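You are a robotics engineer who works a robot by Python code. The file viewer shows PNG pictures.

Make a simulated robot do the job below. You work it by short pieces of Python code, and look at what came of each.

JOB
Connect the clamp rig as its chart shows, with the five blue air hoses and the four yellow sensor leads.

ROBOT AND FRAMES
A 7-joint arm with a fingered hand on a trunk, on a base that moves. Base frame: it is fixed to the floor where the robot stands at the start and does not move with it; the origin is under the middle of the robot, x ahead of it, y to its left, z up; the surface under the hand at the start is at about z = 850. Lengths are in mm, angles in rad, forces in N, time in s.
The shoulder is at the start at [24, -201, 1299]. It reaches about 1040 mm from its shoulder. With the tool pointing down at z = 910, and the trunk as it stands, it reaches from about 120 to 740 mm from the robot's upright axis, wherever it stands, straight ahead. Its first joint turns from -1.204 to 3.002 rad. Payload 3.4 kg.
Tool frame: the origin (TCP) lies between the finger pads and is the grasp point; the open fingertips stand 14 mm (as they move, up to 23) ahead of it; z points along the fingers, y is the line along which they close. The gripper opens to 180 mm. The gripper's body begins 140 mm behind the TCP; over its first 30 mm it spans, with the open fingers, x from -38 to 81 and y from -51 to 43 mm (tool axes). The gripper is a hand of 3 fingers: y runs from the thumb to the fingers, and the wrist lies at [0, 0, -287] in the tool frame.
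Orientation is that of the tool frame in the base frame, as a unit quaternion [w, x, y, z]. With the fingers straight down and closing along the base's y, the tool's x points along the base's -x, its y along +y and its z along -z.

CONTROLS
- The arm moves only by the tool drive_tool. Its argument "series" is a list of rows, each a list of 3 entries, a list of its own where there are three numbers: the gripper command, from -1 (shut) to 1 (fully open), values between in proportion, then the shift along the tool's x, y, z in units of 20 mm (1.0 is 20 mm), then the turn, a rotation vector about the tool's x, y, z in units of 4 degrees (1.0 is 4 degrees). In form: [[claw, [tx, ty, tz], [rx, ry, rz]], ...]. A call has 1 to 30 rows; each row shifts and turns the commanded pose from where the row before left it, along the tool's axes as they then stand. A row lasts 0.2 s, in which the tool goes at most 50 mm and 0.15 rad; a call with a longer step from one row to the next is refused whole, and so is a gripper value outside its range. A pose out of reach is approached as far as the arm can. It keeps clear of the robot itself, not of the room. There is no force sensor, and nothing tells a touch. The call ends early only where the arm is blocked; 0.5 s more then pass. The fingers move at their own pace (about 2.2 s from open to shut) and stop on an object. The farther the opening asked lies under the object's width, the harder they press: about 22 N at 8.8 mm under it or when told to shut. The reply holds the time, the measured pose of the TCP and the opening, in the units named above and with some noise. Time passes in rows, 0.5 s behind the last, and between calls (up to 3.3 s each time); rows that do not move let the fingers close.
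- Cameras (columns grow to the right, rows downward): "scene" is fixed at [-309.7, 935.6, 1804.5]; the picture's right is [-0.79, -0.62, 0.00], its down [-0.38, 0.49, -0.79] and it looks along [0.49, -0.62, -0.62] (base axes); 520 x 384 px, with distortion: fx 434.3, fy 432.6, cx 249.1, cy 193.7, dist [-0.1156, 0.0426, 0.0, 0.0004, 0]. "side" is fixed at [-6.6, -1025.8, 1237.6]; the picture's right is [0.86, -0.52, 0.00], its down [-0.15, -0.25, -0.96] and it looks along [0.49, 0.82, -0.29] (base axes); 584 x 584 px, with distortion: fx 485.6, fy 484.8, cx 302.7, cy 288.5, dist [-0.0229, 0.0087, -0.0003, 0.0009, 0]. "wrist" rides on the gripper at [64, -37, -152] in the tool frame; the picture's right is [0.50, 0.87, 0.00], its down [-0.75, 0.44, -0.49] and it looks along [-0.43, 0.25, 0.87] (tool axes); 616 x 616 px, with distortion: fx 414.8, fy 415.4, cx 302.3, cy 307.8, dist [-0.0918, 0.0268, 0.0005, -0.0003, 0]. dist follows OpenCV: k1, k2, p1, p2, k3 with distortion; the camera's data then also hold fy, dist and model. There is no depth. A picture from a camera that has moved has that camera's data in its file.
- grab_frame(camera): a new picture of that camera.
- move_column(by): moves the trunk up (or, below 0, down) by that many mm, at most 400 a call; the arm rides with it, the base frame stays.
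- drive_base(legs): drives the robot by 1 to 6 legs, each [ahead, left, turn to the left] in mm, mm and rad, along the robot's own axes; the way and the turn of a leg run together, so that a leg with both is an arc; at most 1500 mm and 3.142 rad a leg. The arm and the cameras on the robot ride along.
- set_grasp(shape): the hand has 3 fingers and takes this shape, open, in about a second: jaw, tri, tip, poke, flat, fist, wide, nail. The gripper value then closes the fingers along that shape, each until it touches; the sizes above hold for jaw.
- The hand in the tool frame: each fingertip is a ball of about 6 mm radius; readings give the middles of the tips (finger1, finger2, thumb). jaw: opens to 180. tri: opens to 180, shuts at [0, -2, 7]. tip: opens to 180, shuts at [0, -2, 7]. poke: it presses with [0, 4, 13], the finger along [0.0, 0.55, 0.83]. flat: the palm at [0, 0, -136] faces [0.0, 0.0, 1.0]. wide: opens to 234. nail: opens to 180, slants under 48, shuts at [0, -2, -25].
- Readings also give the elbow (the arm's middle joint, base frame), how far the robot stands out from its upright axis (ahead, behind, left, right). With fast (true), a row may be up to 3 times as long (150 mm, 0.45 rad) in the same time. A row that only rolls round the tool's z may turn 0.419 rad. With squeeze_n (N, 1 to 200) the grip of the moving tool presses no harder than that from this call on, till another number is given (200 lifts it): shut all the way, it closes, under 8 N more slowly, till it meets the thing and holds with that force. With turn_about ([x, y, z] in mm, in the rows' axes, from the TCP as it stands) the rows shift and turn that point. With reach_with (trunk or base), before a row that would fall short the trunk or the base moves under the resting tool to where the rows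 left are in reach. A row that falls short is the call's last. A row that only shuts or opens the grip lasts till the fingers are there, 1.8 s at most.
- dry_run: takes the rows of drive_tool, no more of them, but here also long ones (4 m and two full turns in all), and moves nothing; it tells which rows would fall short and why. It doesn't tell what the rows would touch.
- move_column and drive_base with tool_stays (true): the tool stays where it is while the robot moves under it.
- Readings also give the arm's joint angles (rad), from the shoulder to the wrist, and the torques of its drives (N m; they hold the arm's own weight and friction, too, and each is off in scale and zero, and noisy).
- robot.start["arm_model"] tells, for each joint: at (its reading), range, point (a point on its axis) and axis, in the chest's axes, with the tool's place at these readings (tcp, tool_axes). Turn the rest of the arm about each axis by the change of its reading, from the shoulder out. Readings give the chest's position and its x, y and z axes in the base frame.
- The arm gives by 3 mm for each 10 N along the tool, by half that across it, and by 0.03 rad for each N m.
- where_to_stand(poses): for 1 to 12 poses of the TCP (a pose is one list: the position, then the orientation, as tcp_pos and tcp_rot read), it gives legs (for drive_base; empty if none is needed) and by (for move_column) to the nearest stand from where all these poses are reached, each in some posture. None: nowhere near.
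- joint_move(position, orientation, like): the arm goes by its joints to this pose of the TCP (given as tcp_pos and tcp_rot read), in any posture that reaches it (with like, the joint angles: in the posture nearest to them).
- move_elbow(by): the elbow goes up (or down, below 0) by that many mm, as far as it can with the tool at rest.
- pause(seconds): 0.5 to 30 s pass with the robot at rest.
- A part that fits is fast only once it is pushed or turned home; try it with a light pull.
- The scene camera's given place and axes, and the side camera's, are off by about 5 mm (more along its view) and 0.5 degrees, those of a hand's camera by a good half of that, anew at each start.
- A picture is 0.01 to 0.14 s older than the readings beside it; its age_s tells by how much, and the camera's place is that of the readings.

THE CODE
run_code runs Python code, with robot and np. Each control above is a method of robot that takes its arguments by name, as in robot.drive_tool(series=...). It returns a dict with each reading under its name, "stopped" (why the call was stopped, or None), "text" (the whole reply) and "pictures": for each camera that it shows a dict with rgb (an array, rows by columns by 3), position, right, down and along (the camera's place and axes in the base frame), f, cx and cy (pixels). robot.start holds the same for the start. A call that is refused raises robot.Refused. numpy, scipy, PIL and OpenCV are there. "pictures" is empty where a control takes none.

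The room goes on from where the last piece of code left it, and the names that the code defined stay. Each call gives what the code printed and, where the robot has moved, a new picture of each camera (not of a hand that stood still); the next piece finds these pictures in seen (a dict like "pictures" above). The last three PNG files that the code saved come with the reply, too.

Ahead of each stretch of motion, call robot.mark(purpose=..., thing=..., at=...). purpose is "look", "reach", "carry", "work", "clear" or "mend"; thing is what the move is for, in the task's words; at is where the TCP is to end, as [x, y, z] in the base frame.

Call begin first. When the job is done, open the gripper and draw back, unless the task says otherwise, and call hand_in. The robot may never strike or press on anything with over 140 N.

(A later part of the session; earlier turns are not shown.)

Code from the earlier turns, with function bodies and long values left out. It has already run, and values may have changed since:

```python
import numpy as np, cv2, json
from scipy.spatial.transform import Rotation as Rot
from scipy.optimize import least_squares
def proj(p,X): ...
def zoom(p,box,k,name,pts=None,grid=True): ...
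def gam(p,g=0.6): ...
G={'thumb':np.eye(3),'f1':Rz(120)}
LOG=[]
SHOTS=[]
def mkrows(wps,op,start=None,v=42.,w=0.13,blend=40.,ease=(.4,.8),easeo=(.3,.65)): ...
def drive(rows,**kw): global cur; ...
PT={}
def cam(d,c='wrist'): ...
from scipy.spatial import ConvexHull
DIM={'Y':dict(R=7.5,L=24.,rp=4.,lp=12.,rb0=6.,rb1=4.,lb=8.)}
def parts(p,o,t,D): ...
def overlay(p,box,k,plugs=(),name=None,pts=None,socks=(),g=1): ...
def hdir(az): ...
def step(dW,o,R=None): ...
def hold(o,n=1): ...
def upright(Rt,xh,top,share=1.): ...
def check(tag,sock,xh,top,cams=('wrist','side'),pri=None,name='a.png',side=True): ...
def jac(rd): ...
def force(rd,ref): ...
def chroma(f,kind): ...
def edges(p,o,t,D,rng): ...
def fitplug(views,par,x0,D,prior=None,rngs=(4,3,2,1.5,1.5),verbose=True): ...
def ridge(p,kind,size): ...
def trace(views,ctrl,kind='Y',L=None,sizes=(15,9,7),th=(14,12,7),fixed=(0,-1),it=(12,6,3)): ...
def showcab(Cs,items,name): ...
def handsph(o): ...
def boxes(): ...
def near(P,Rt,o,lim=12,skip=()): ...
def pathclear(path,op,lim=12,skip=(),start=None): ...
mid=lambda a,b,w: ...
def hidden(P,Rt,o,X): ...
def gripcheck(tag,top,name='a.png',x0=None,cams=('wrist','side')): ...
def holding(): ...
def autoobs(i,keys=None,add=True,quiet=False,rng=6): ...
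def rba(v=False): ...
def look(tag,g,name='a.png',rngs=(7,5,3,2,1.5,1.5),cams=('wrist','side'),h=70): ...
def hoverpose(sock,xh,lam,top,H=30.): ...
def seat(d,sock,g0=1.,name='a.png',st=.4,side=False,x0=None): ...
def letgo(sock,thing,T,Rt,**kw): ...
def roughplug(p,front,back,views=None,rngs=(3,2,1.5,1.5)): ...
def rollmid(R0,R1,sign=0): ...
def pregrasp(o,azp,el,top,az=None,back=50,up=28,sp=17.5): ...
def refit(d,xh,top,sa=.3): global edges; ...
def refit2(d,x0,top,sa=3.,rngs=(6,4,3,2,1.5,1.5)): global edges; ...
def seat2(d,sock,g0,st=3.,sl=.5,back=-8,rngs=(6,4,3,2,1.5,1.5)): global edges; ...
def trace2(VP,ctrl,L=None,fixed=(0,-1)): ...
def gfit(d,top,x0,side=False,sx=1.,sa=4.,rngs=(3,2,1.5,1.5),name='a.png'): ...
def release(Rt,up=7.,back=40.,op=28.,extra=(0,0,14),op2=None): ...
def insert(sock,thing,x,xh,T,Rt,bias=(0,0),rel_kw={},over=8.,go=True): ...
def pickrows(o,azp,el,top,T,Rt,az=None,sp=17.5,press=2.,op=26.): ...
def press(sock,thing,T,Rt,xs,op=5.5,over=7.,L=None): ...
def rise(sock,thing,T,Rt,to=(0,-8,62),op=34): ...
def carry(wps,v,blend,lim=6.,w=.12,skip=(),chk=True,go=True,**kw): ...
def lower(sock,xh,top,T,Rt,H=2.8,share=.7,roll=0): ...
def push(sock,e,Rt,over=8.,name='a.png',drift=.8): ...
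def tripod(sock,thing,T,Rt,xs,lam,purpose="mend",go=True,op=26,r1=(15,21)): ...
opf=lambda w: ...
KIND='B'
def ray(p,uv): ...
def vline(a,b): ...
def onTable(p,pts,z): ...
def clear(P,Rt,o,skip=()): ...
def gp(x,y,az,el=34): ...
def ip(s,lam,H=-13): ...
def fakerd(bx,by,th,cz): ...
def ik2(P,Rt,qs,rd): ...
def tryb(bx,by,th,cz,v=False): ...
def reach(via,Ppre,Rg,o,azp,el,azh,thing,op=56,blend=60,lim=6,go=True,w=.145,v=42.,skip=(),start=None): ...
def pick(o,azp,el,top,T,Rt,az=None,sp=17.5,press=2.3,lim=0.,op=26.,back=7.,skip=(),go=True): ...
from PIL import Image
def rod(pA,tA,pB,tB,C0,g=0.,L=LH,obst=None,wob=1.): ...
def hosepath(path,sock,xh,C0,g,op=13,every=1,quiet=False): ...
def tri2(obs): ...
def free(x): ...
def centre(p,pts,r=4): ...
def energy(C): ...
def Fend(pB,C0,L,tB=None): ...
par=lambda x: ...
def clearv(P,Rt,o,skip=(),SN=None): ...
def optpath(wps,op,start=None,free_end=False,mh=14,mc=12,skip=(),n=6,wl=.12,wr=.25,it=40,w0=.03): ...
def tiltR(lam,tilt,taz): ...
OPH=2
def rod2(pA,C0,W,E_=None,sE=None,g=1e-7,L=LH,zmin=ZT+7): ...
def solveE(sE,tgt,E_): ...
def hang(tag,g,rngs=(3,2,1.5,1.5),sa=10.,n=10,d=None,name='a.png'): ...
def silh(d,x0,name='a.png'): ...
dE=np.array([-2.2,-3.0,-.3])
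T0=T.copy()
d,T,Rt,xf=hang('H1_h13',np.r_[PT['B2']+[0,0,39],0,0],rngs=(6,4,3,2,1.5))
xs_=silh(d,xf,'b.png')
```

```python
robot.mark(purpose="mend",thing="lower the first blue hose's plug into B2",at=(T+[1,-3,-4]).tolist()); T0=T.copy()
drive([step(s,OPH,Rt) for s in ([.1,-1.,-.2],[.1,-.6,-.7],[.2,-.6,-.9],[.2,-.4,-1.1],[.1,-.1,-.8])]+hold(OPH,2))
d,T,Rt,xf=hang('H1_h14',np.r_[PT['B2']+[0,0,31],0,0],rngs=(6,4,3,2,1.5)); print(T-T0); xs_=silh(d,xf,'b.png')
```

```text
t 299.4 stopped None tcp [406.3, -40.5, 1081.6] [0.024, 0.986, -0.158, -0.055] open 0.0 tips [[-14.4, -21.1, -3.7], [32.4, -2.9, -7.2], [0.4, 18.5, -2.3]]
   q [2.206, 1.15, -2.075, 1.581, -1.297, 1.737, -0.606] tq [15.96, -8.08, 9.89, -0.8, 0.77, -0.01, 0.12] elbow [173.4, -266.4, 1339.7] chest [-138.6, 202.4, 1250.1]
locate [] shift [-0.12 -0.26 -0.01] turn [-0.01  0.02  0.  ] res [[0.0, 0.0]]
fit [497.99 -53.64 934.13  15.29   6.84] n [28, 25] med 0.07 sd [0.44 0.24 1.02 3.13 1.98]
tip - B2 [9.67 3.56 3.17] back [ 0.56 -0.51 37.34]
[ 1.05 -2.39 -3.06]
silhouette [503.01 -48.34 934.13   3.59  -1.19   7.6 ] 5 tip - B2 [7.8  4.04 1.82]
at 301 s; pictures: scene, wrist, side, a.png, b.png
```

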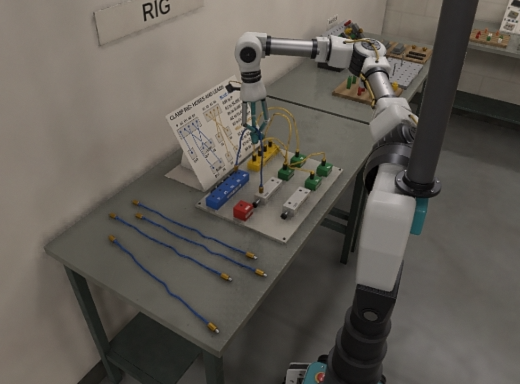

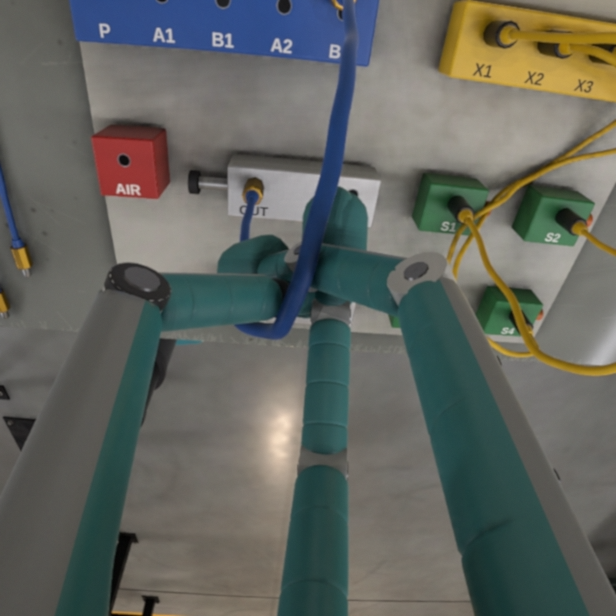

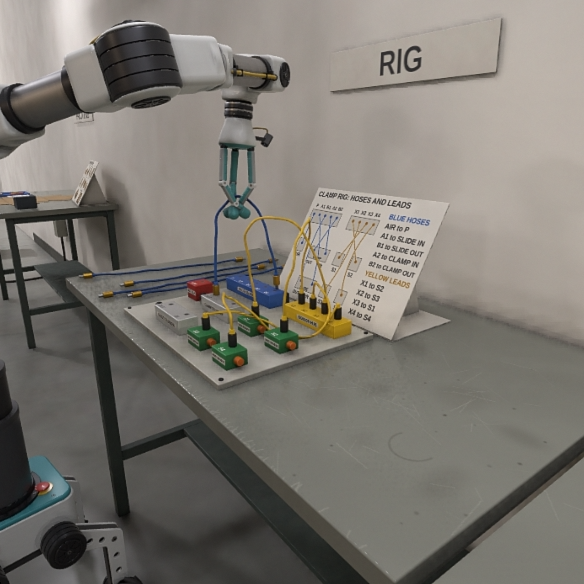

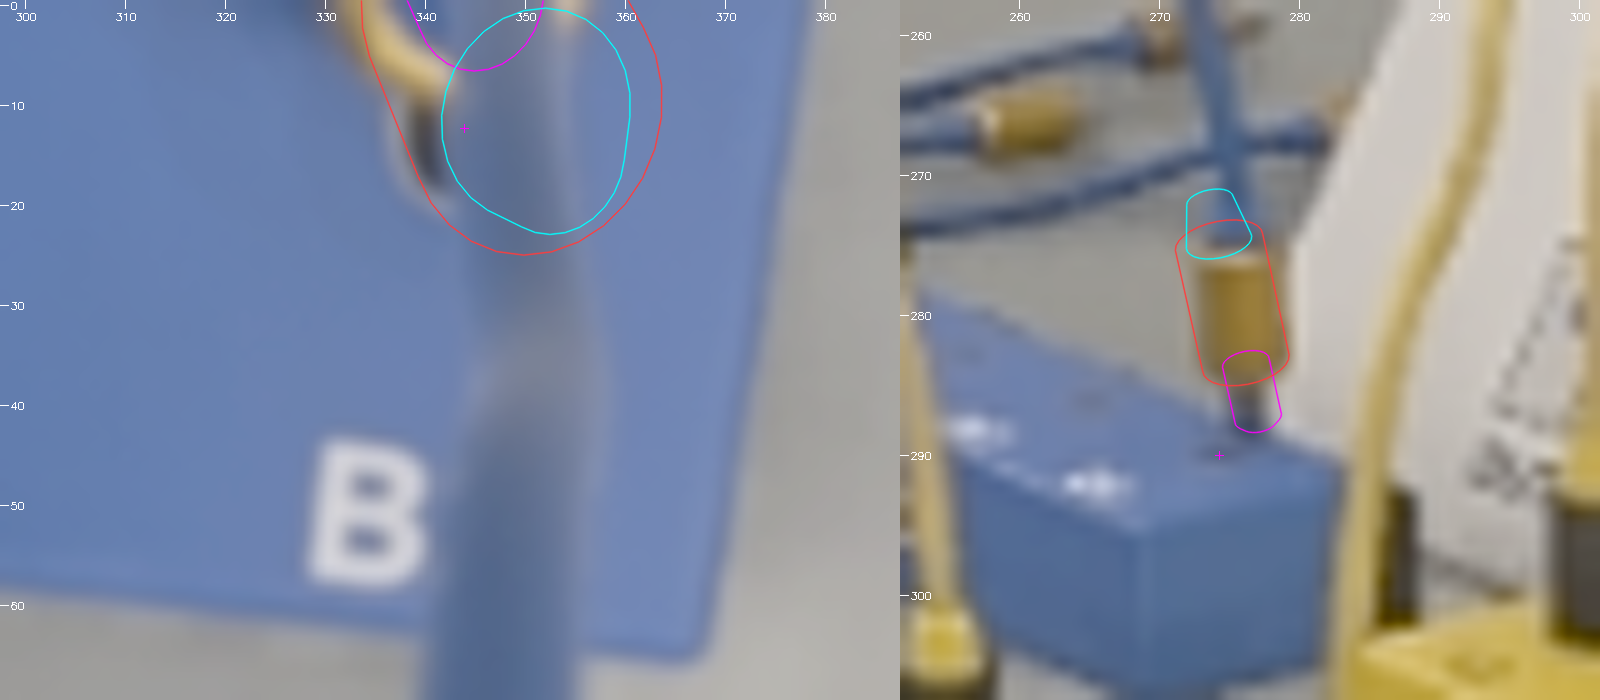

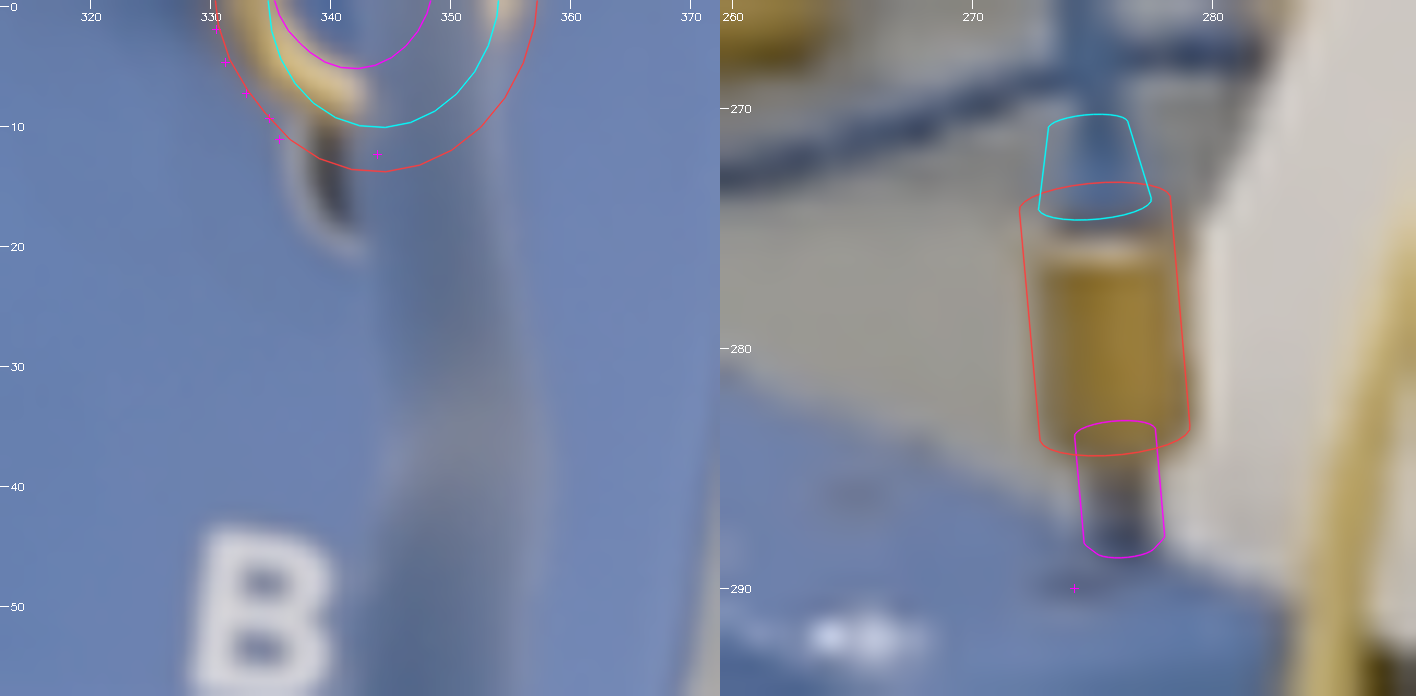

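```python
print(LOG[0].keys())
for L_ in LOG:
    if L_['opening']<24 if 'opening' in L_ else False:
        print('%.1f'%L_['time'] if 'time' in L_ else '',np.round(L_['tcp_pos']).astype(int),'%.1f'%L_['opening'],np.round(np.array(L_['fingertips'])@G['f1']).astype(int).tolist())
print([ (s['tag'],round(s['rd'].get('time',0))) for s in SHOTS])
```

```text
dict_keys(['stopped', 'text', 'time_s', 'tcp_pos', 'tcp_rot', 'opening', 'shape', 'fingertips', 'joint angles', 'joint torques', 'elbow', "joints allow a turn about the tool's z of", 'trunk travel left (down, up)', 'robot x, y, heading', 'stands out', 'chest position', 'chest axes'])
 [ 260 -426  868] 12.1 [[0, -8, 7], [14, 7, 7], [-11, 6, 7]]
 [ 250 -425  918] 0.1 [[2, -3, 7], [5, 5, 7], [-4, 2, 6]]
 [ 261 -425  866] 17.5 [[0, -7, 4], [12, 3, 7], [-9, 6, 5]]
 [ 257 -426  889] 5.1 [[1, -8, 7], [7, 4, 7], [-8, 4, 8]]
 [ 261 -421  867] 17.0 [[0, -5, 3], [12, 5, 6], [-11, 6, 6]]
 [ 261 -422  882] 17.0 [[0, -5, 3], [12, 7, 6], [-11, 6, 6]]
 [ 281 -301  956] 17.0 [[-1, -5, 4], [11, 7, 6], [-11, 6, 6]]
 [ 283 -301  930] 17.1 [[0, -6, 3], [11, 7, 6], [-11, 6, 6]]
 [ 280 -299  920] 16.8 [[-1, -6, 4], [11, 7, 6], [-11, 6, 6]]
 [ 281 -300  914] 17.5 [[-1, -4, 4], [10, 8, 6], [-12, 7, 6]]
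 [ 281 -301  910] 18.3 [[-1, -4, 4], [10, 8, 6], [-11, 7, 6]]
 [ 281 -300  914] 16.9 [[-1, -5, 4], [13, 6, 6], [-11, 7, 6]]
 [ 280 -300  913] 16.3 [[-1, -7, 6], [13, 6, 6], [-11, 7, 6]]
 [ 280 -299  910] 17.9 [[0, -4, 4], [11, 8, 6], [-11, 7, 6]]
 [ 568 -403  866] 19.2 [[0, -8, 4], [12, 5, 7], [-10, 6, 6]]
 [ 571 -406  891] 19.8 [[-1, -7, 4], [13, 7, 7], [-12, 6, 6]]
 [ 533 -273  956] 19.8 [[0, -6, 5], [11, 6, 6], [-12, 6, 6]]
 [ 530 -272  928] 19.5 [[0, -7, 4], [11, 6, 6], [-12, 6, 6]]
 [ 533 -273  909] 20.9 [[0, -3, 3], [11, 9, 5], [-10, 6, 6]]
 [ 790 -418  866] 15.9 [[0, -6, 5], [13, 6, 7], [-12, 7, 6]]
 [ 785 -422  894] 15.5 [[0, -8, 5], [12, 6, 6], [-13, 7, 6]]
 [ 520 -192  954] 16.1 [[1, -8, 5], [11, 6, 8], [-13, 7, 6]]
 [ 522 -193  927] 16.1 [[1, -8, 5], [11, 6, 8], [-13, 7, 6]]
 [ 523 -192  912] 16.8 [[-1, -4, 4], [11, 9, 7], [-12, 7, 6]]
 [ 525 -192  908] 17.6 [[0, -4, 4], [11, 9, 7], [-11, 6, 6]]
 [ 250 -489  866] 18.4 [[0, -7, 4], [13, 5, 5], [-11, 6, 6]]
 [ 254 -485  892] 17.8 [[1, -6, 4], [11, 7, 6], [-11, 6, 6]]
 [ 275 -202  955] 12.3 [[1, -11, 7], [14, 6, 8], [-11, 7, 8]]
 [ 276 -202  930] 11.3 [[0, -11, 7], [14, 6, 8], [-11, 7, 8]]
 [ 273 -201  919] 12.4 [[0, -11, 7], [13, 7, 8], [-11, 7, 7]]
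 [ 273 -202  912] 11.1 [[-1, -6, 6], [13, 6, 8], [-11, 7, 8]]
 [ 272 -203  920] 15.2 [[-1, -5, 6], [14, 5, 7], [-11, 6, 6]]
 [ 275 -202  907] 12.1 [[0, -7, 6], [14, 7, 8], [-12, 6, 7]]
 [ 276 -192  929] 10.3 [[-4, -6, 5], [8, 4, 6], [-5, 3, 5]]
 [ 271 -536  866] 21.0 [[0, -8, 4], [13, 5, 5], [-10, 5, 5]]
 [ 279 -529  896] 20.1 [[0, -6, 4], [11, 6, 6], [-10, 6, 5]]
 [ 390 -286  954] 20.4 [[-1, -7, 4], [12, 6, 5], [-10, 6, 5]]
 [ 392 -288  928] 20.7 [[-1, -7, 4], [12, 6, 5], [-10, 6, 5]]
 [ 393 -288  913] 20.8 [[-1, -6, 3], [11, 6, 5], [-10, 6, 5]]
 [ 744 -549  868] 17.3 [[1, -7, 3], [12, 7, 6], [-11, 7, 6]]
 [ 736 -540  901] 16.2 [[1, -6, 5], [12, 7, 6], [-11, 7, 6]]
 [ 524 -243  955] 12.2 [[0, -10, 7], [14, 6, 7], [-11, 6, 8]]
 [ 522 -242  930] 11.6 [[-1, -8, 7], [13, 4, 7], [-10, 6, 7]]
 [ 526 -246  908] 8.1 [[-2, -1, 4], [8, -3, 6], [-9, 5, 7]]
 [ 517 -237  931] 9.0 [[0, -8, 5], [6, 3, 6], [-8, 5, 6]]
 [ 259 -500  869] 16.7 [[0, -5, 4], [11, 5, 6], [-11, 7, 6]]
 [ 267 -495  900] 17.0 [[0, -5, 4], [12, 6, 6], [-11, 7, 6]]
 [ 391 -176  950] 14.9 [[0, -5, 4], [13, 4, 7], [-11, 6, 6]]
 [ 393 -174  930] 13.1 [[0, -6, 4], [13, 4, 7], [-10, 6, 7]]
 [ 395 -170  912] 10.9 [[-1, -1, 4], [8, -1, 5], [-8, 4, 6]]
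 [ 386 -181  929] 7.6 [[0, -7, 6], [8, 4, 6], [-6, 3, 7]]
 [ 731 -466  867] 18.8 [[-1, -7, 4], [12, 4, 5], [-11, 6, 6]]
 [ 717 -467  899] 19.0 [[1, -6, 4], [11, 7, 6], [-13, 7, 7]]
 [ 516 -149  953] 18.5 [[-1, -8, 5], [12, 6, 6], [-13, 7, 7]]
 [ 514 -150  928] 19.4 [[-1, -7, 5], [10, 6, 6], [-11, 6, 6]]
 [ 515 -149  911] 20.4 [[-1, -3, 3], [10, 7, 4], [-11, 6, 4]]
 [228 175 866] 20.5 [[-1, -7, 5], [12, 4, 6], [-10, 6, 5]]
 [237 167 898] 19.9 [[0, -5, 3], [10, 7, 6], [-11, 6, 5]]
 [363 -18 958] 20.1 [[-1, -6, 4], [11, 7, 6], [-11, 6, 5]]
 [358 -17 932] 20.1 [[-1, -6, 4], [10, 5, 6], [-11, 6, 5]]
 [358 -18 915] 20.7 [[-1, -3, 3], [10, 7, 5], [-11, 6, 5]]
 [700 183 867] 20.3 [[0, -5, 4], [10, 5, 5], [-11, 7, 5]]
 [696 185 889] 20.0 [[0, -4, 3], [9, 7, 6], [-12, 7, 5]]
 [506 -51 956] 12.9 [[-1, -12, 6], [11, 6, 7], [-10, 6, 7]]
 [ 526 -116  914] 3.6 [[0, -9, 7], [-2, -1, 7], [-7, 5, 6]]
 [ 527 -108  961] 0.0 [[-11, 23, -4], [-19, -27, -7], [16, -10, -2]]
 [ 497  -78 1068] 0.0 [[-11, 23, -4], [-19, -27, -7], [16, -10, -2]]
 [ 429  -52 1068] 0.0 [[-11, 23, -4], [-19, -27, -7], [16, -10, -2]]
 [ 423  -45 1080] 0.0 [[-11, 23, -4], [-19, -27, -7], [16, -10, -2]]
 [ 423  -39 1072] 0.0 [[-11, 23, -4], [-19, -27, -7], [16, -10, -2]]
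 [ 419  -41 1068] 0.0 [[-11, 23, -4], [-19, -27, -7], [16, -10, -2]]
 [ 420  -43 1062] 0.0 [[-11, 23, -4], [-19, -27, -7], [16, -10, -2]]
 [ 412  -34 1086] 0.0 [[-11, 23, -4], [-19, -27, -7], [16, -10, -2]]
 [ 407  -34 1086] 0.0 [[-11, 23, -4], [-19, -27, -7], [16, -10, -2]]
 [ 404  -39 1085] 0.0 [[-11, 23, -4], [-19, -27, -7], [16, -10, -2]]
 [ 406  -40 1082] 0.0 [[-11, 23, -4], [-19, -27, -7], [16, -10, -2]]
[('start', 0), ('Y1n_pre', 0), ('Y1n_down', 0), ('Y1n_closed', 0), ('Y1n_lift', 0), ('Y1n_closed2', 0), ('Y1n_lift2', 0), ('Y1n_down3', 0), ('Y1n_closed3', 0), ('Y1n_lift3', 0), ('S4_hover', 0), ('S4_near', 0), ('S4_half', 0), ('S4_home', 0), ('S4_home2', 0), ('S4_pull', 0), ('S4_rest', 0), ('S4_home3', 0), ('S4_left', 0), ('Y1f_pre', 0), ('Y1f_closed', 0), ('X4_hover', 0), ('X4_near', 0), ('X4_near2', 0), ('X4_home', 0), ('X4_left', 0), ('Y2f_pre', 0), ('Y2f_closed', 0), ('X2_hover', 0), ('X2_hover2', 0), ('X2_near', 0), ('X2_home', 0), ('X2_home2', 0), ('X2_left', 0), ('Y2n_pre', 0), ('Y2n_closed', 0), ('S3_hover', 0), ('S3_near', 0), ('S3_start', 0), ('S3_mid', 0), ('S3_mid', 0), ('S3_regrip', 0), ('S3_home', 0), ('S3_tri', 0), ('S3_press', 0), ('S3_left', 0), ('Y3n_pre', 0), ('Y3n_closed', 0), ('S2_hover', 0), ('S2_near', 0), ('S2_home', 0), ('S2_left', 0), ('Y4f_pre', 0), ('Y4f_closed', 0), ('X3_hover', 0), ('X3_near', 0), ('X3_near2', 0), ('X3_home', 0), ('X3_tri', 0), ('X3_press', 0), ('X3_left', 0), ('Y4n_pre', 0), ('Y4n_closed', 0), ('S1_hover', 0), ('S1_hover_b', 0), ('S1_near', 0), ('S1_home', 0), ('S1_tri', 0), ('S1_press', 0), ('S1_press_b', 0), ('S1_left', 0), ('Y3f_pre', 0), ('Y3f_closed', 0), ('X1_hover', 0), ('X1_near', 0), ('X1_home', 0), ('X1_left', 0), ('blue0', 0), ('stand2', 0), ('H1n_pre', 0), ('H1n_closed', 0), ('COUT_hover', 0), ('COUT_near',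 0), ('COUT_home', 0), ('COUT_left', 0), ('H1_lie', 0), ('H1f_pre', 0), ('H1f_grip', 0), ('B2_hover', 0), ('B2_slip', 0), ('B2_strad', 0), ('B2_off', 0), ('H1_str', 0), ('H1_pinch', 0), ('H1_lift', 0), ('H1_eye', 0), ('H1_hang', 0), ('H1_hang2', 0), ('H1_hang3', 0), ('H1_hang4', 0), ('H1_hang5', 0), ('H1_hang6', 0), ('H1_hang6', 0), ('H1_hang6', 0), ('H1_hang7', 0), ('H1_hang8', 0), ('H1_hang9', 0), ('H1_drop', 0), ('H1_miss', 0), ('H1_h10', 0), ('H1_h11', 0), ('H1_h12', 0), ('H1_h12', 0), ('H1_h12', 0), ('H1_h13', 0), ('H1_h14', 0)]
at 301 s; pictures: none, as the robot has not moved
```

```python
dE=np.array([-4.3,-2.7,.3]); T0=T.copy()
drive([step(dE*w,OPH,Rt) for w in (.15,.25,.25,.2,.15)]+hold(OPH,4))
d,T,Rt,xf=hang('H1_h15',np.r_[PT['B2']+[1,1,35],0,0],rngs=(7,5,3,2,1.5)); print(T-T0); xs_=silh(d,xf,'b.png')
```

```text
t 302.4 stopped None tcp [400.8, -44.0, 1081.9] [0.024, 0.986, -0.158, -0.055] open 0.0 tips [[-14.4, -21.1, -3.7], [32.4, -2.9, -7.2], [0.4, 18.5, -2.3]]
   q [2.211, 1.162, -2.073, 1.597, -1.3, 1.742, -0.6] tq [16.1, -8.84, 9.96, -0.57, 0.8, 0.01, 0.11] elbow [167.2, -266.2, 1341.6] chest [-138.7, 202.4, 1250.1]
locate [] shift [-0.08 -0.08  0.01] turn [-0.01  0.01 -0.  ] res [[0.0, 0.0]]
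fit [497.71 -54.03 931.68   1.6   -0.7 ] n [43, 28] med 0.10 sd [0.21 0.19 0.89 1.06 1.22]
tip - B2 [ 1.28 -1.35 -0.69] back [ 0.28 -0.91 34.9 ]
[-5.09 -2.15 -0.68]
silhouette [496.61 -54.42 931.72   8.28   7.07   7.79] 21 tip - B2 [ 4.24  3.02 -0.04]
at 304 s; pictures: scene, wrist, side, a.png, b.png
```

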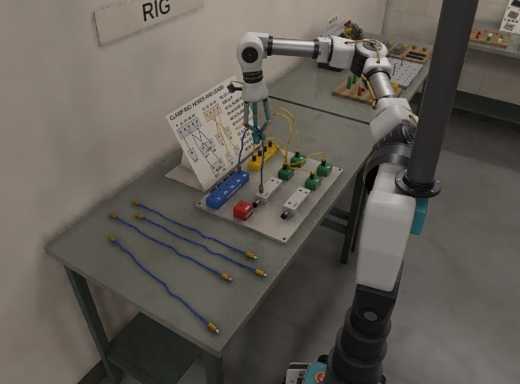

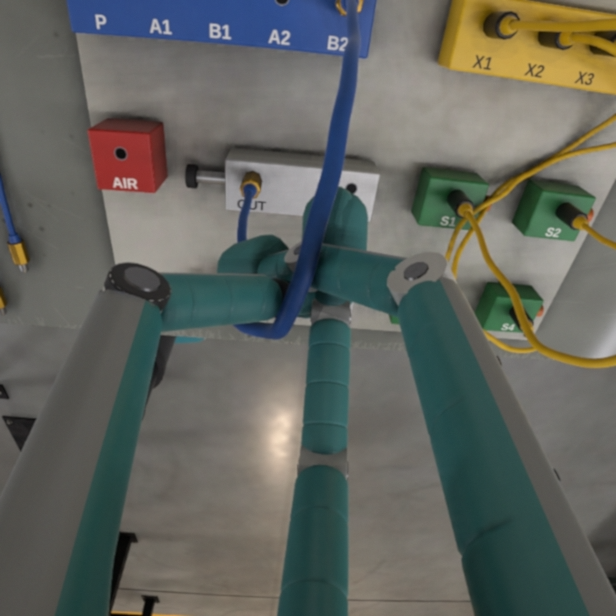

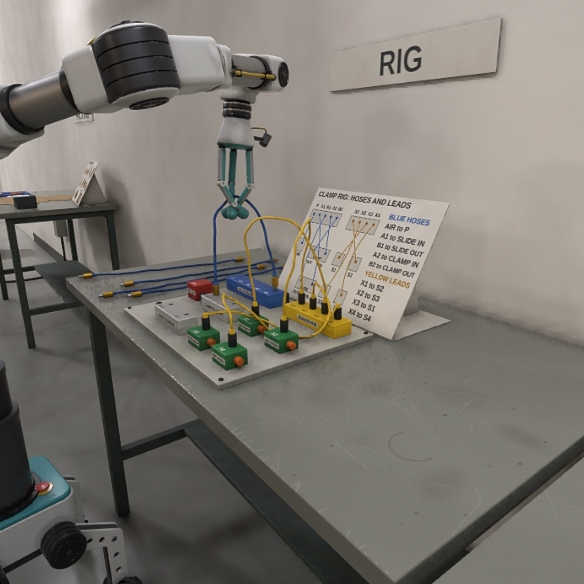

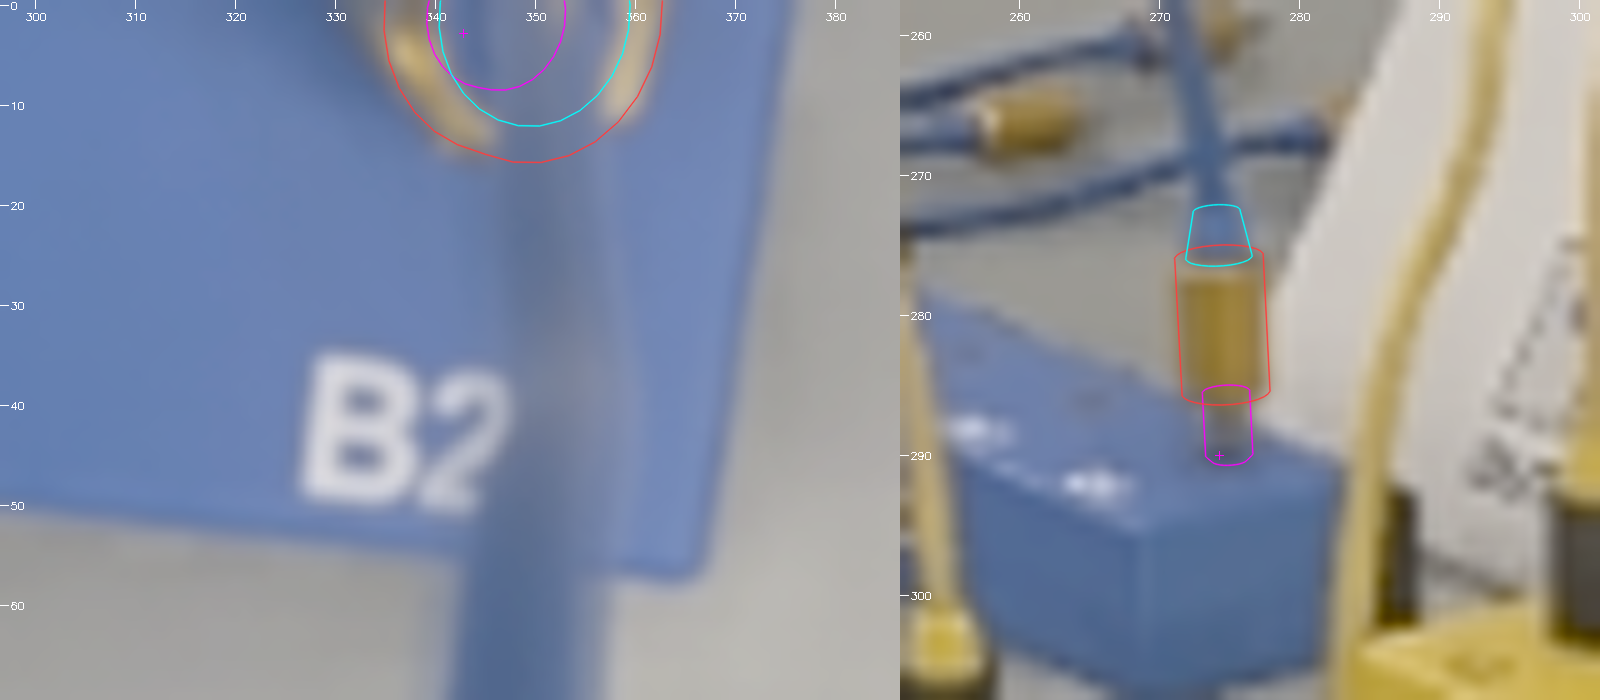

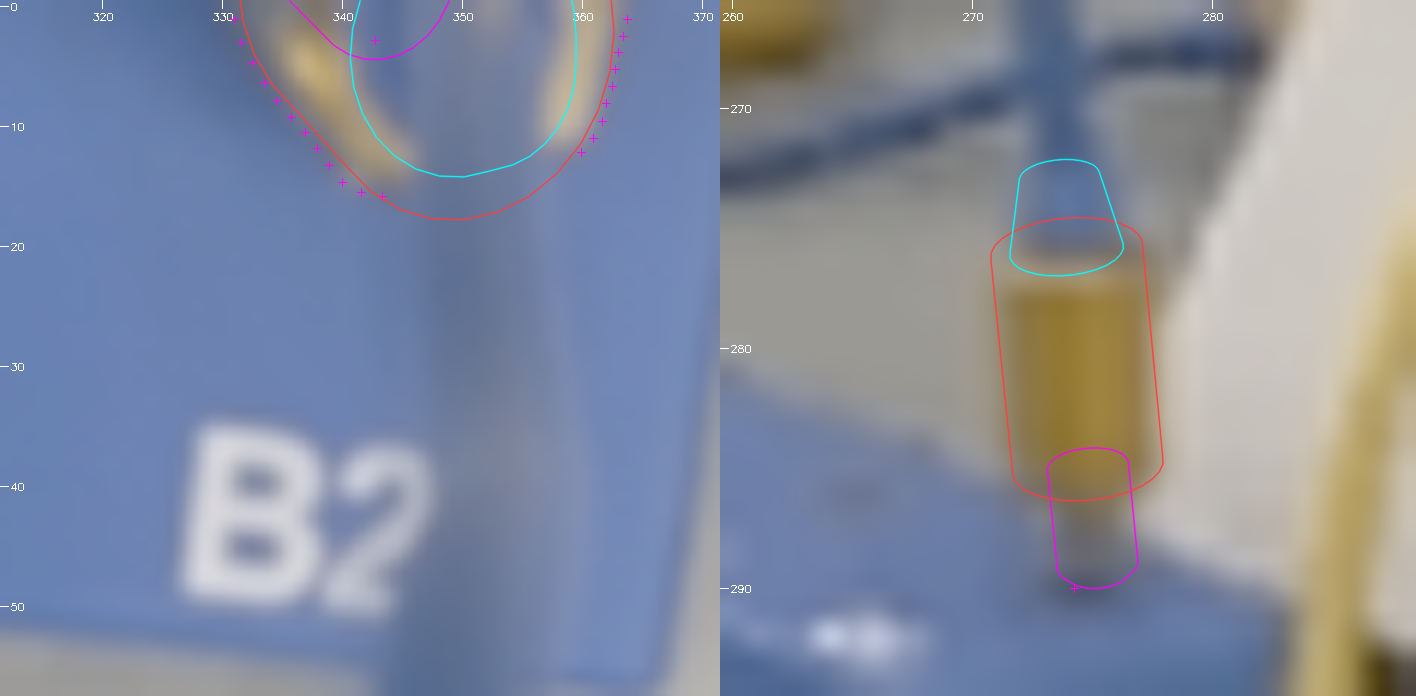

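```python
d,T,Rt,xf=hang('H1_h16',np.r_[PT['B2']+[0,0,34],0,0],rngs=(5,3,2,1.5)); xs_=silh(d,xf,'b.png')
ims=[zoom(gam(cam(s,'side'),.8),(264,268,286,294),20,None,pts=proj(cam(s,'side'),PT['B2'])) for s in SHOTS if s['tag'] in('H1_h13','H1_h14','H1_h15','H1_h16')]
Image.fromarray(np.hstack(ims)).save('c.png')
```

```text
locate [] shift [-0.08 -0.08  0.01] turn [-0.01  0.01 -0.  ] res [[0.0, 0.0]]
fit [497.71 -54.02 931.7    1.33  -1.34] n [45, 28] med 0.11 sd [0.21 0.18 0.88 0.85 0.97]
tip - B2 [ 1.11 -1.72 -0.67] back [ 0.28 -0.89 34.92]
silhouette [497.32 -54.75 931.71   0.57   1.41   7.63] 22 tip - B2 [ 0.25 -0.75 -0.66]
at 304 s; pictures: a.png, b.png, c.png
```

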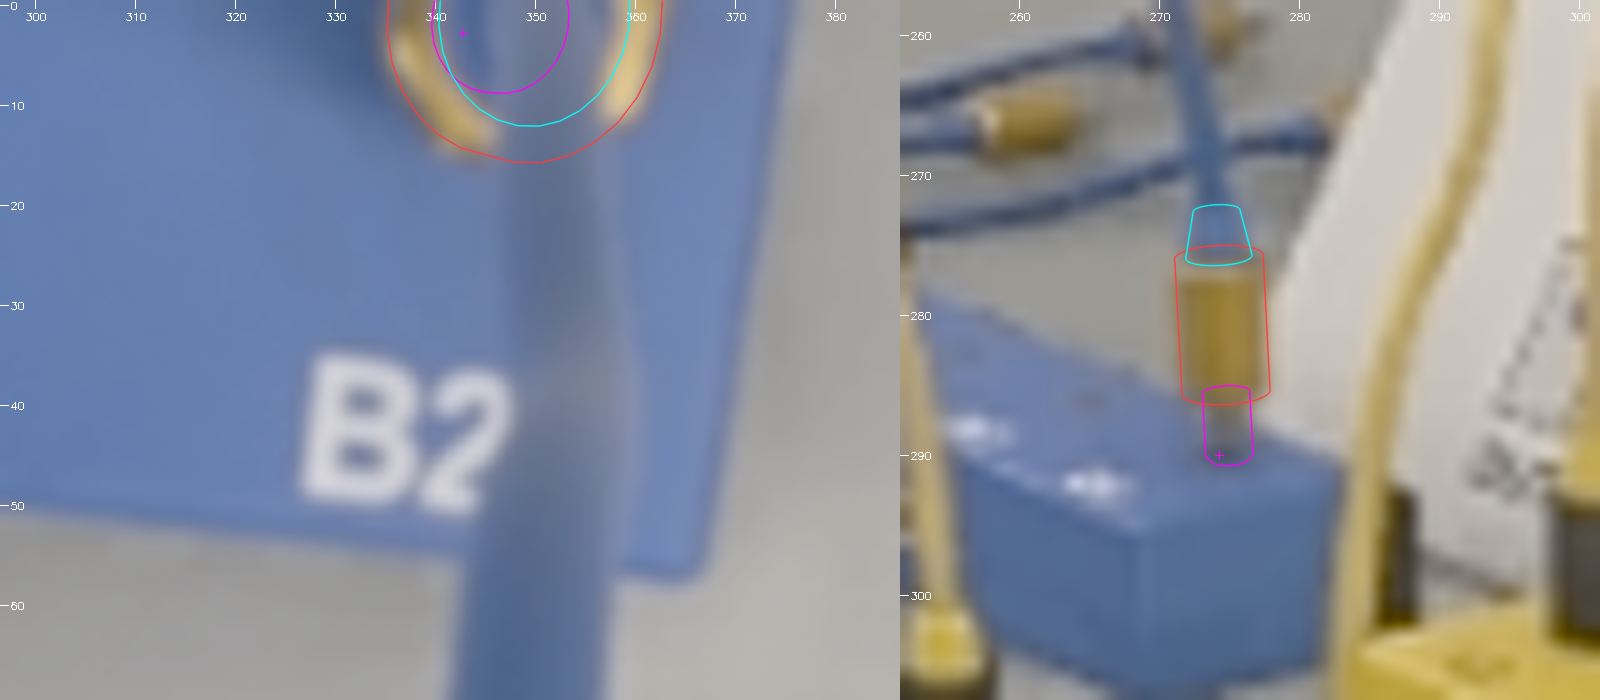

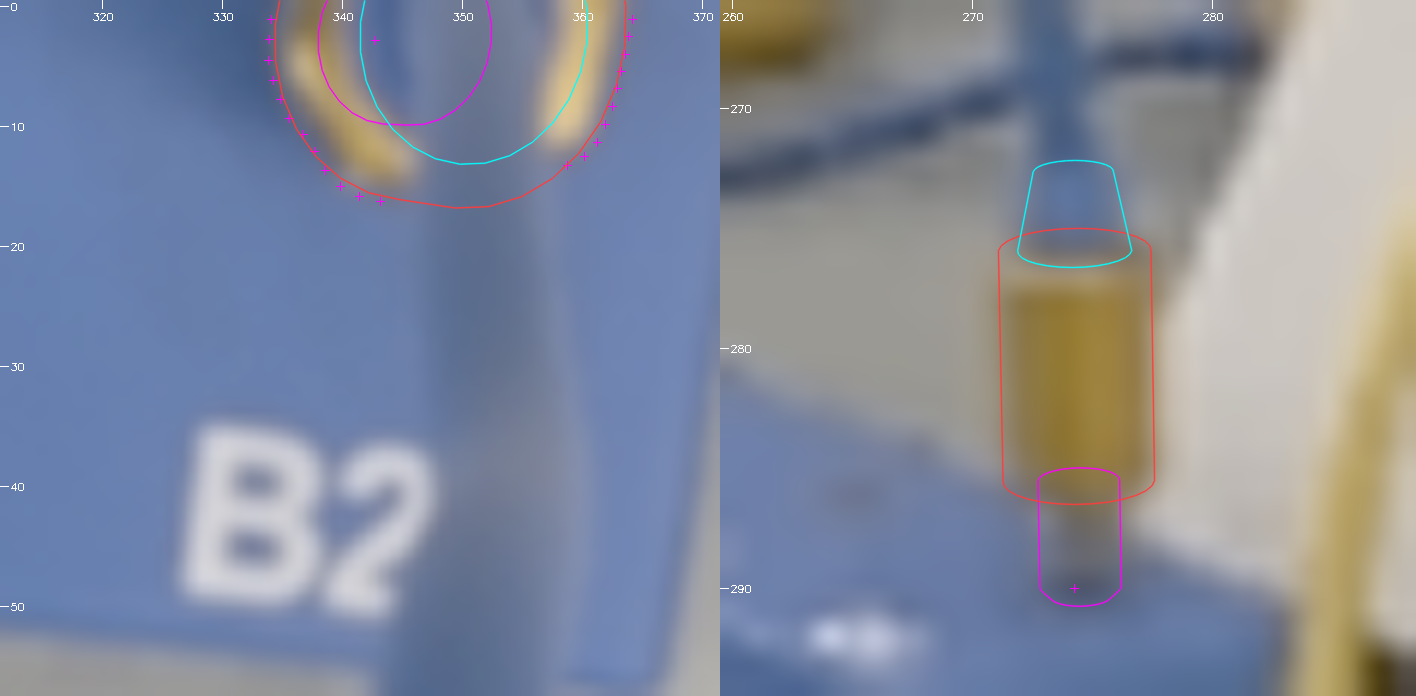

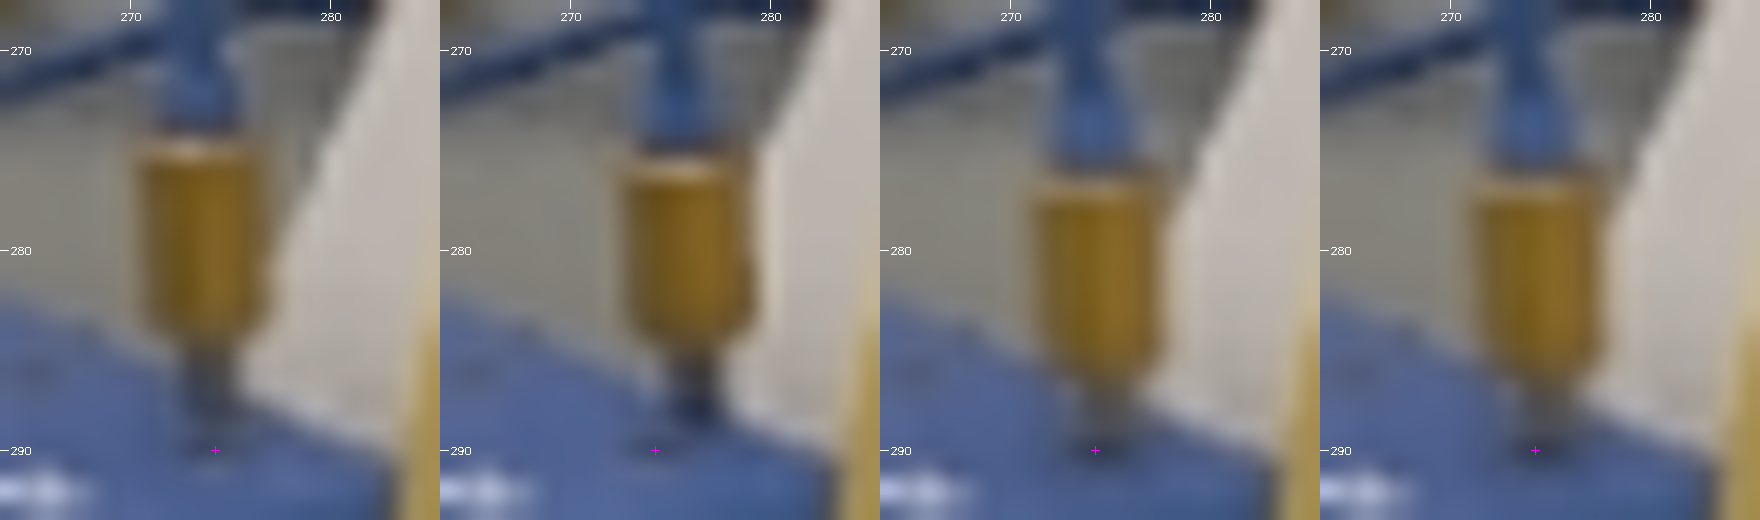

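```python
A_=np.array([[-5.5,.4,-2.3],[-2.76,-4.05,-.47],[1.05,-2.39,-3.06],[-5.09,-2.15,-.68]]); B_=np.array([[-6.2,3.3,-5.4],[-3.15,-3.8,-.9],[6.8,2.6,-2.4],[-6.8,-4.9,-1.2]])
Jm=np.linalg.lstsq(A_,B_,rcond=None)[0].T; print(Jm.round(2),(A_@Jm.T-B_).round(1)); dE=np.linalg.solve(Jm,[-.2,.7,-4.5]); print(dE)
dE=np.clip(dE,-3.4,3.4); T0=T.copy()
drive([step(dE*w,OPH,Rt) for w in (.15,.2,.2,.25,.2)]+hold(OPH,4))
d,T,Rt,xf=hang('H1_h17',np.r_[PT['B2']+[0,0,31],0,0],rngs=(5,3,2,1.5)); print(T-T0); xs_=silh(d,xf,'b.png')
ims=[zoom(gam(cam(s,'side'),.8),(264,268,286,294),20,None,pts=proj(cam(s,'side'),PT['B2'])) for s in SHOTS if s['tag'] in('H1_h16','H1_h17')]
Image.fromarray(np.hstack(ims)).save('c.png')
```

```text
[[ 1.68 -0.25 -1.43]
 [ 0.38  1.18 -1.79]
 [ 0.37 -0.32  1.23]] [[ 0.1 -0.8  0.4]
 [ 0.2 -1.2  0.6]
 [-0.1  0.4 -0.2]
 [-0.3  1.6 -0.8]]
[-3.6  -3.52 -3.49]
t 306.0 stopped None tcp [398.4, -47.9, 1080.1] [0.024, 0.986, -0.158, -0.055] open 0.0 tips [[-14.4, -21.1, -3.7], [32.4, -2.9, -7.2], [0.4, 18.5, -2.3]]
   q [2.211, 1.176, -2.072, 1.607, -1.307, 1.744, -0.602] tq [16.03, -8.21, 9.71, -0.46, 0.77, 0.06, 0.1] elbow [162.2, -269.4, 1339.7] chest [-138.7, 202.4, 1250.1]
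locate [] shift [ 0.16 -0.32 -0.14] turn [0.01 0.03 0.02] res [[0.0, -0.0]]
fit [497.1  -52.8  931.29   1.86  -0.36] n [19, 26] med 0.10 sd [0.3  0.74 1.13 0.9  2.11]
tip - B2 [ 0.83  0.1  -1.08] back [-0.33  0.32 34.5 ]
[-2.03 -4.56 -1.7 ]
silhouette [494.98 -50.12 931.29  -0.    -0.     7.6 ] 1 tip - B2 [-2.45  3.   -1.1 ]
at 306 s; pictures: scene, wrist, side, a.png, b.png, c.png
```

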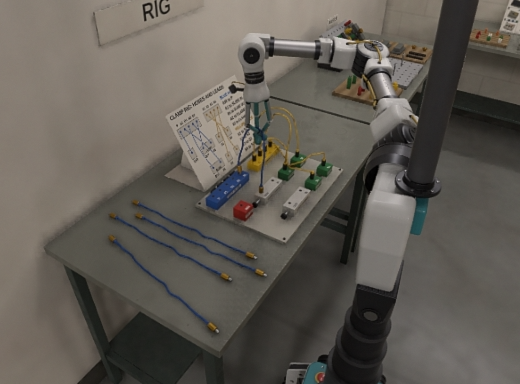

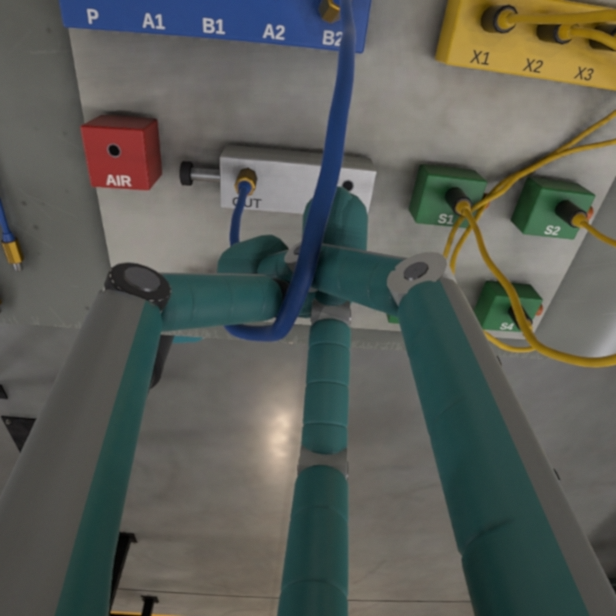

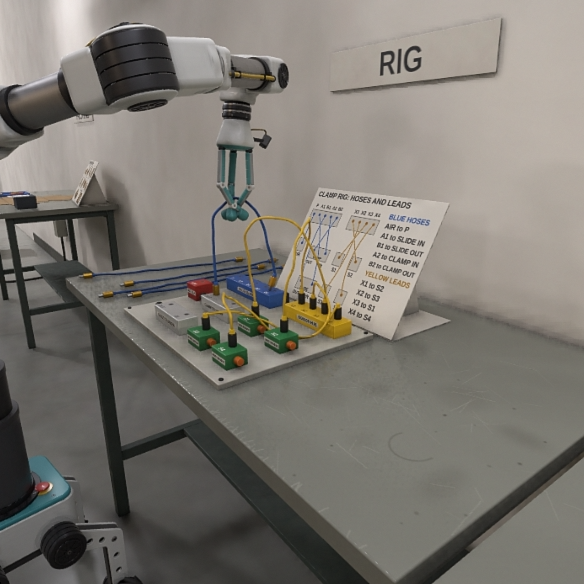

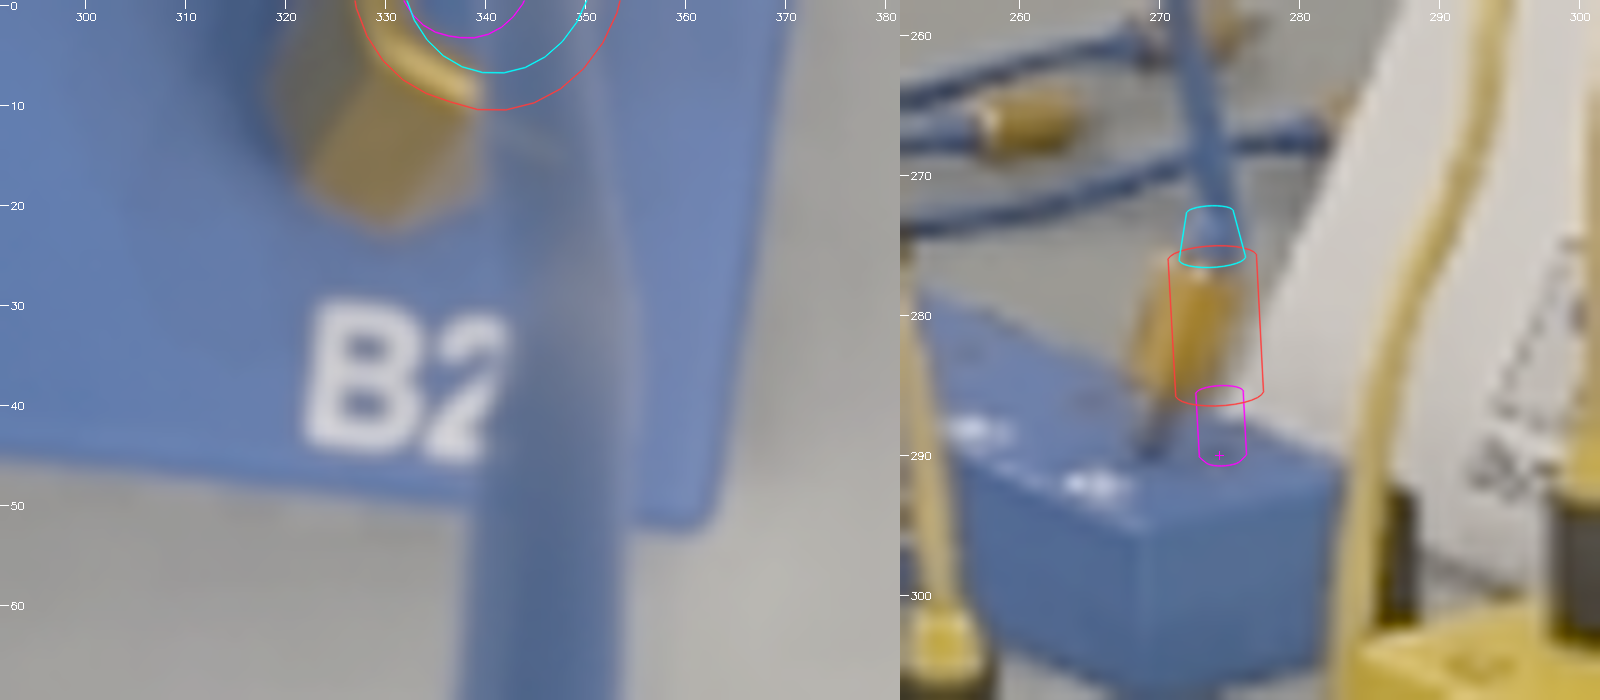

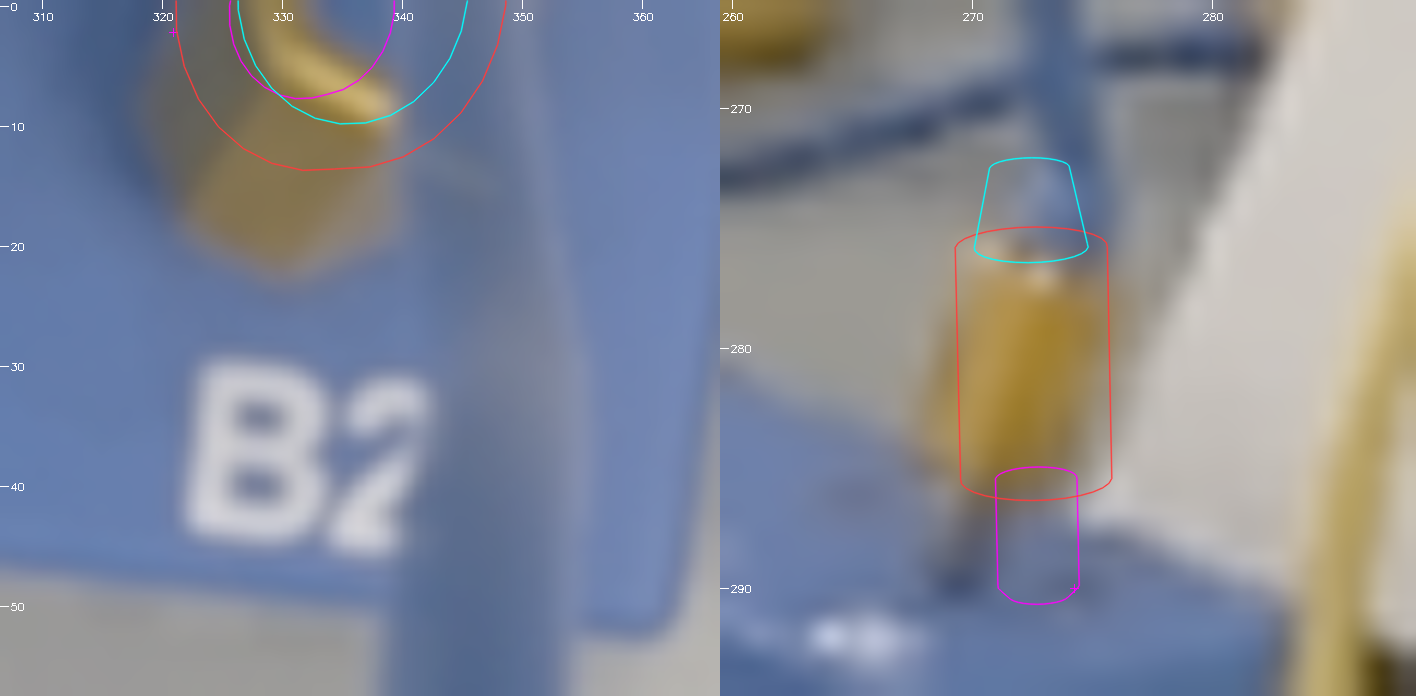

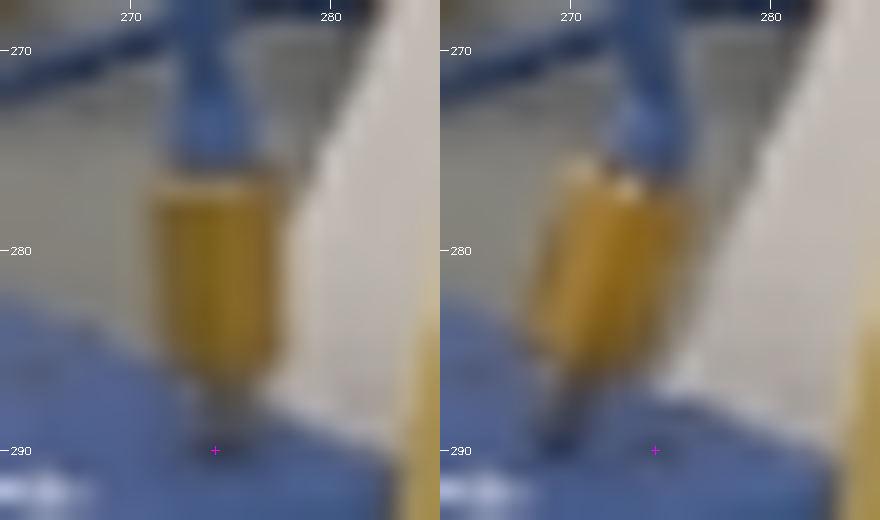

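```python
cr=np.array([3,-5,-39.]); R00=Rt.copy()
def eyeR(az,el):
    a=np.radians(az); return Rot.from_rotvec(np.radians(el-97)*np.array([-np.sin(a),np.cos(a),0])).as_matrix()@Rot.from_euler('z',az+15,degrees=True).as_matrix()@R00
def eyeP(r,az,z,el,azh=None):
    R_=eyeR(az if azh is None else azh,el); return np.r_[PT['COUT'][:2]+r*hdir(az)[:2],z]-R_@cr,R_
print(T+Rt@cr)
wps=[eyeP(52,-22,1138,97,-13),eyeP(105,24,1137,91),eyeP(230,34,1105,78),eyeP(332,32,1030,68),eyeP(356,31,955,65)]
rows=mkrows(wps,OPH,start=(T,Rt),v=[12,20,28,26,16],w=.11,blend=[10,40,50,35],ease=(.5,),easeo=(.3,.6,.85)); print(len(rows),pathclear(mkrows.path,4,25,skip=('~H1',)))
Pe,Re=eyeP(363,31,912,65); print(Pe,near(Pe,Re,26,25,skip=('~H1',)))
print(robot.dry_run(series=mkrows(wps+[(Pe,Re)],OPH,start=(T,Rt),v=45,w=.145))['text'])
```

```text
[ 406.92  -42.91 1117.71]
24 {}
[694.33 175.84 875.81] {'table': (5.9, 'f2d')}
every row is in reach
fingertips at the last pose, as now bent (base frame): [[672.0, 189.0, 871.0], [716.0, 192.0, 895.0], [702.0, 161.0, 877.0]]
at 306 s; pictures: scene, wrist, side
```

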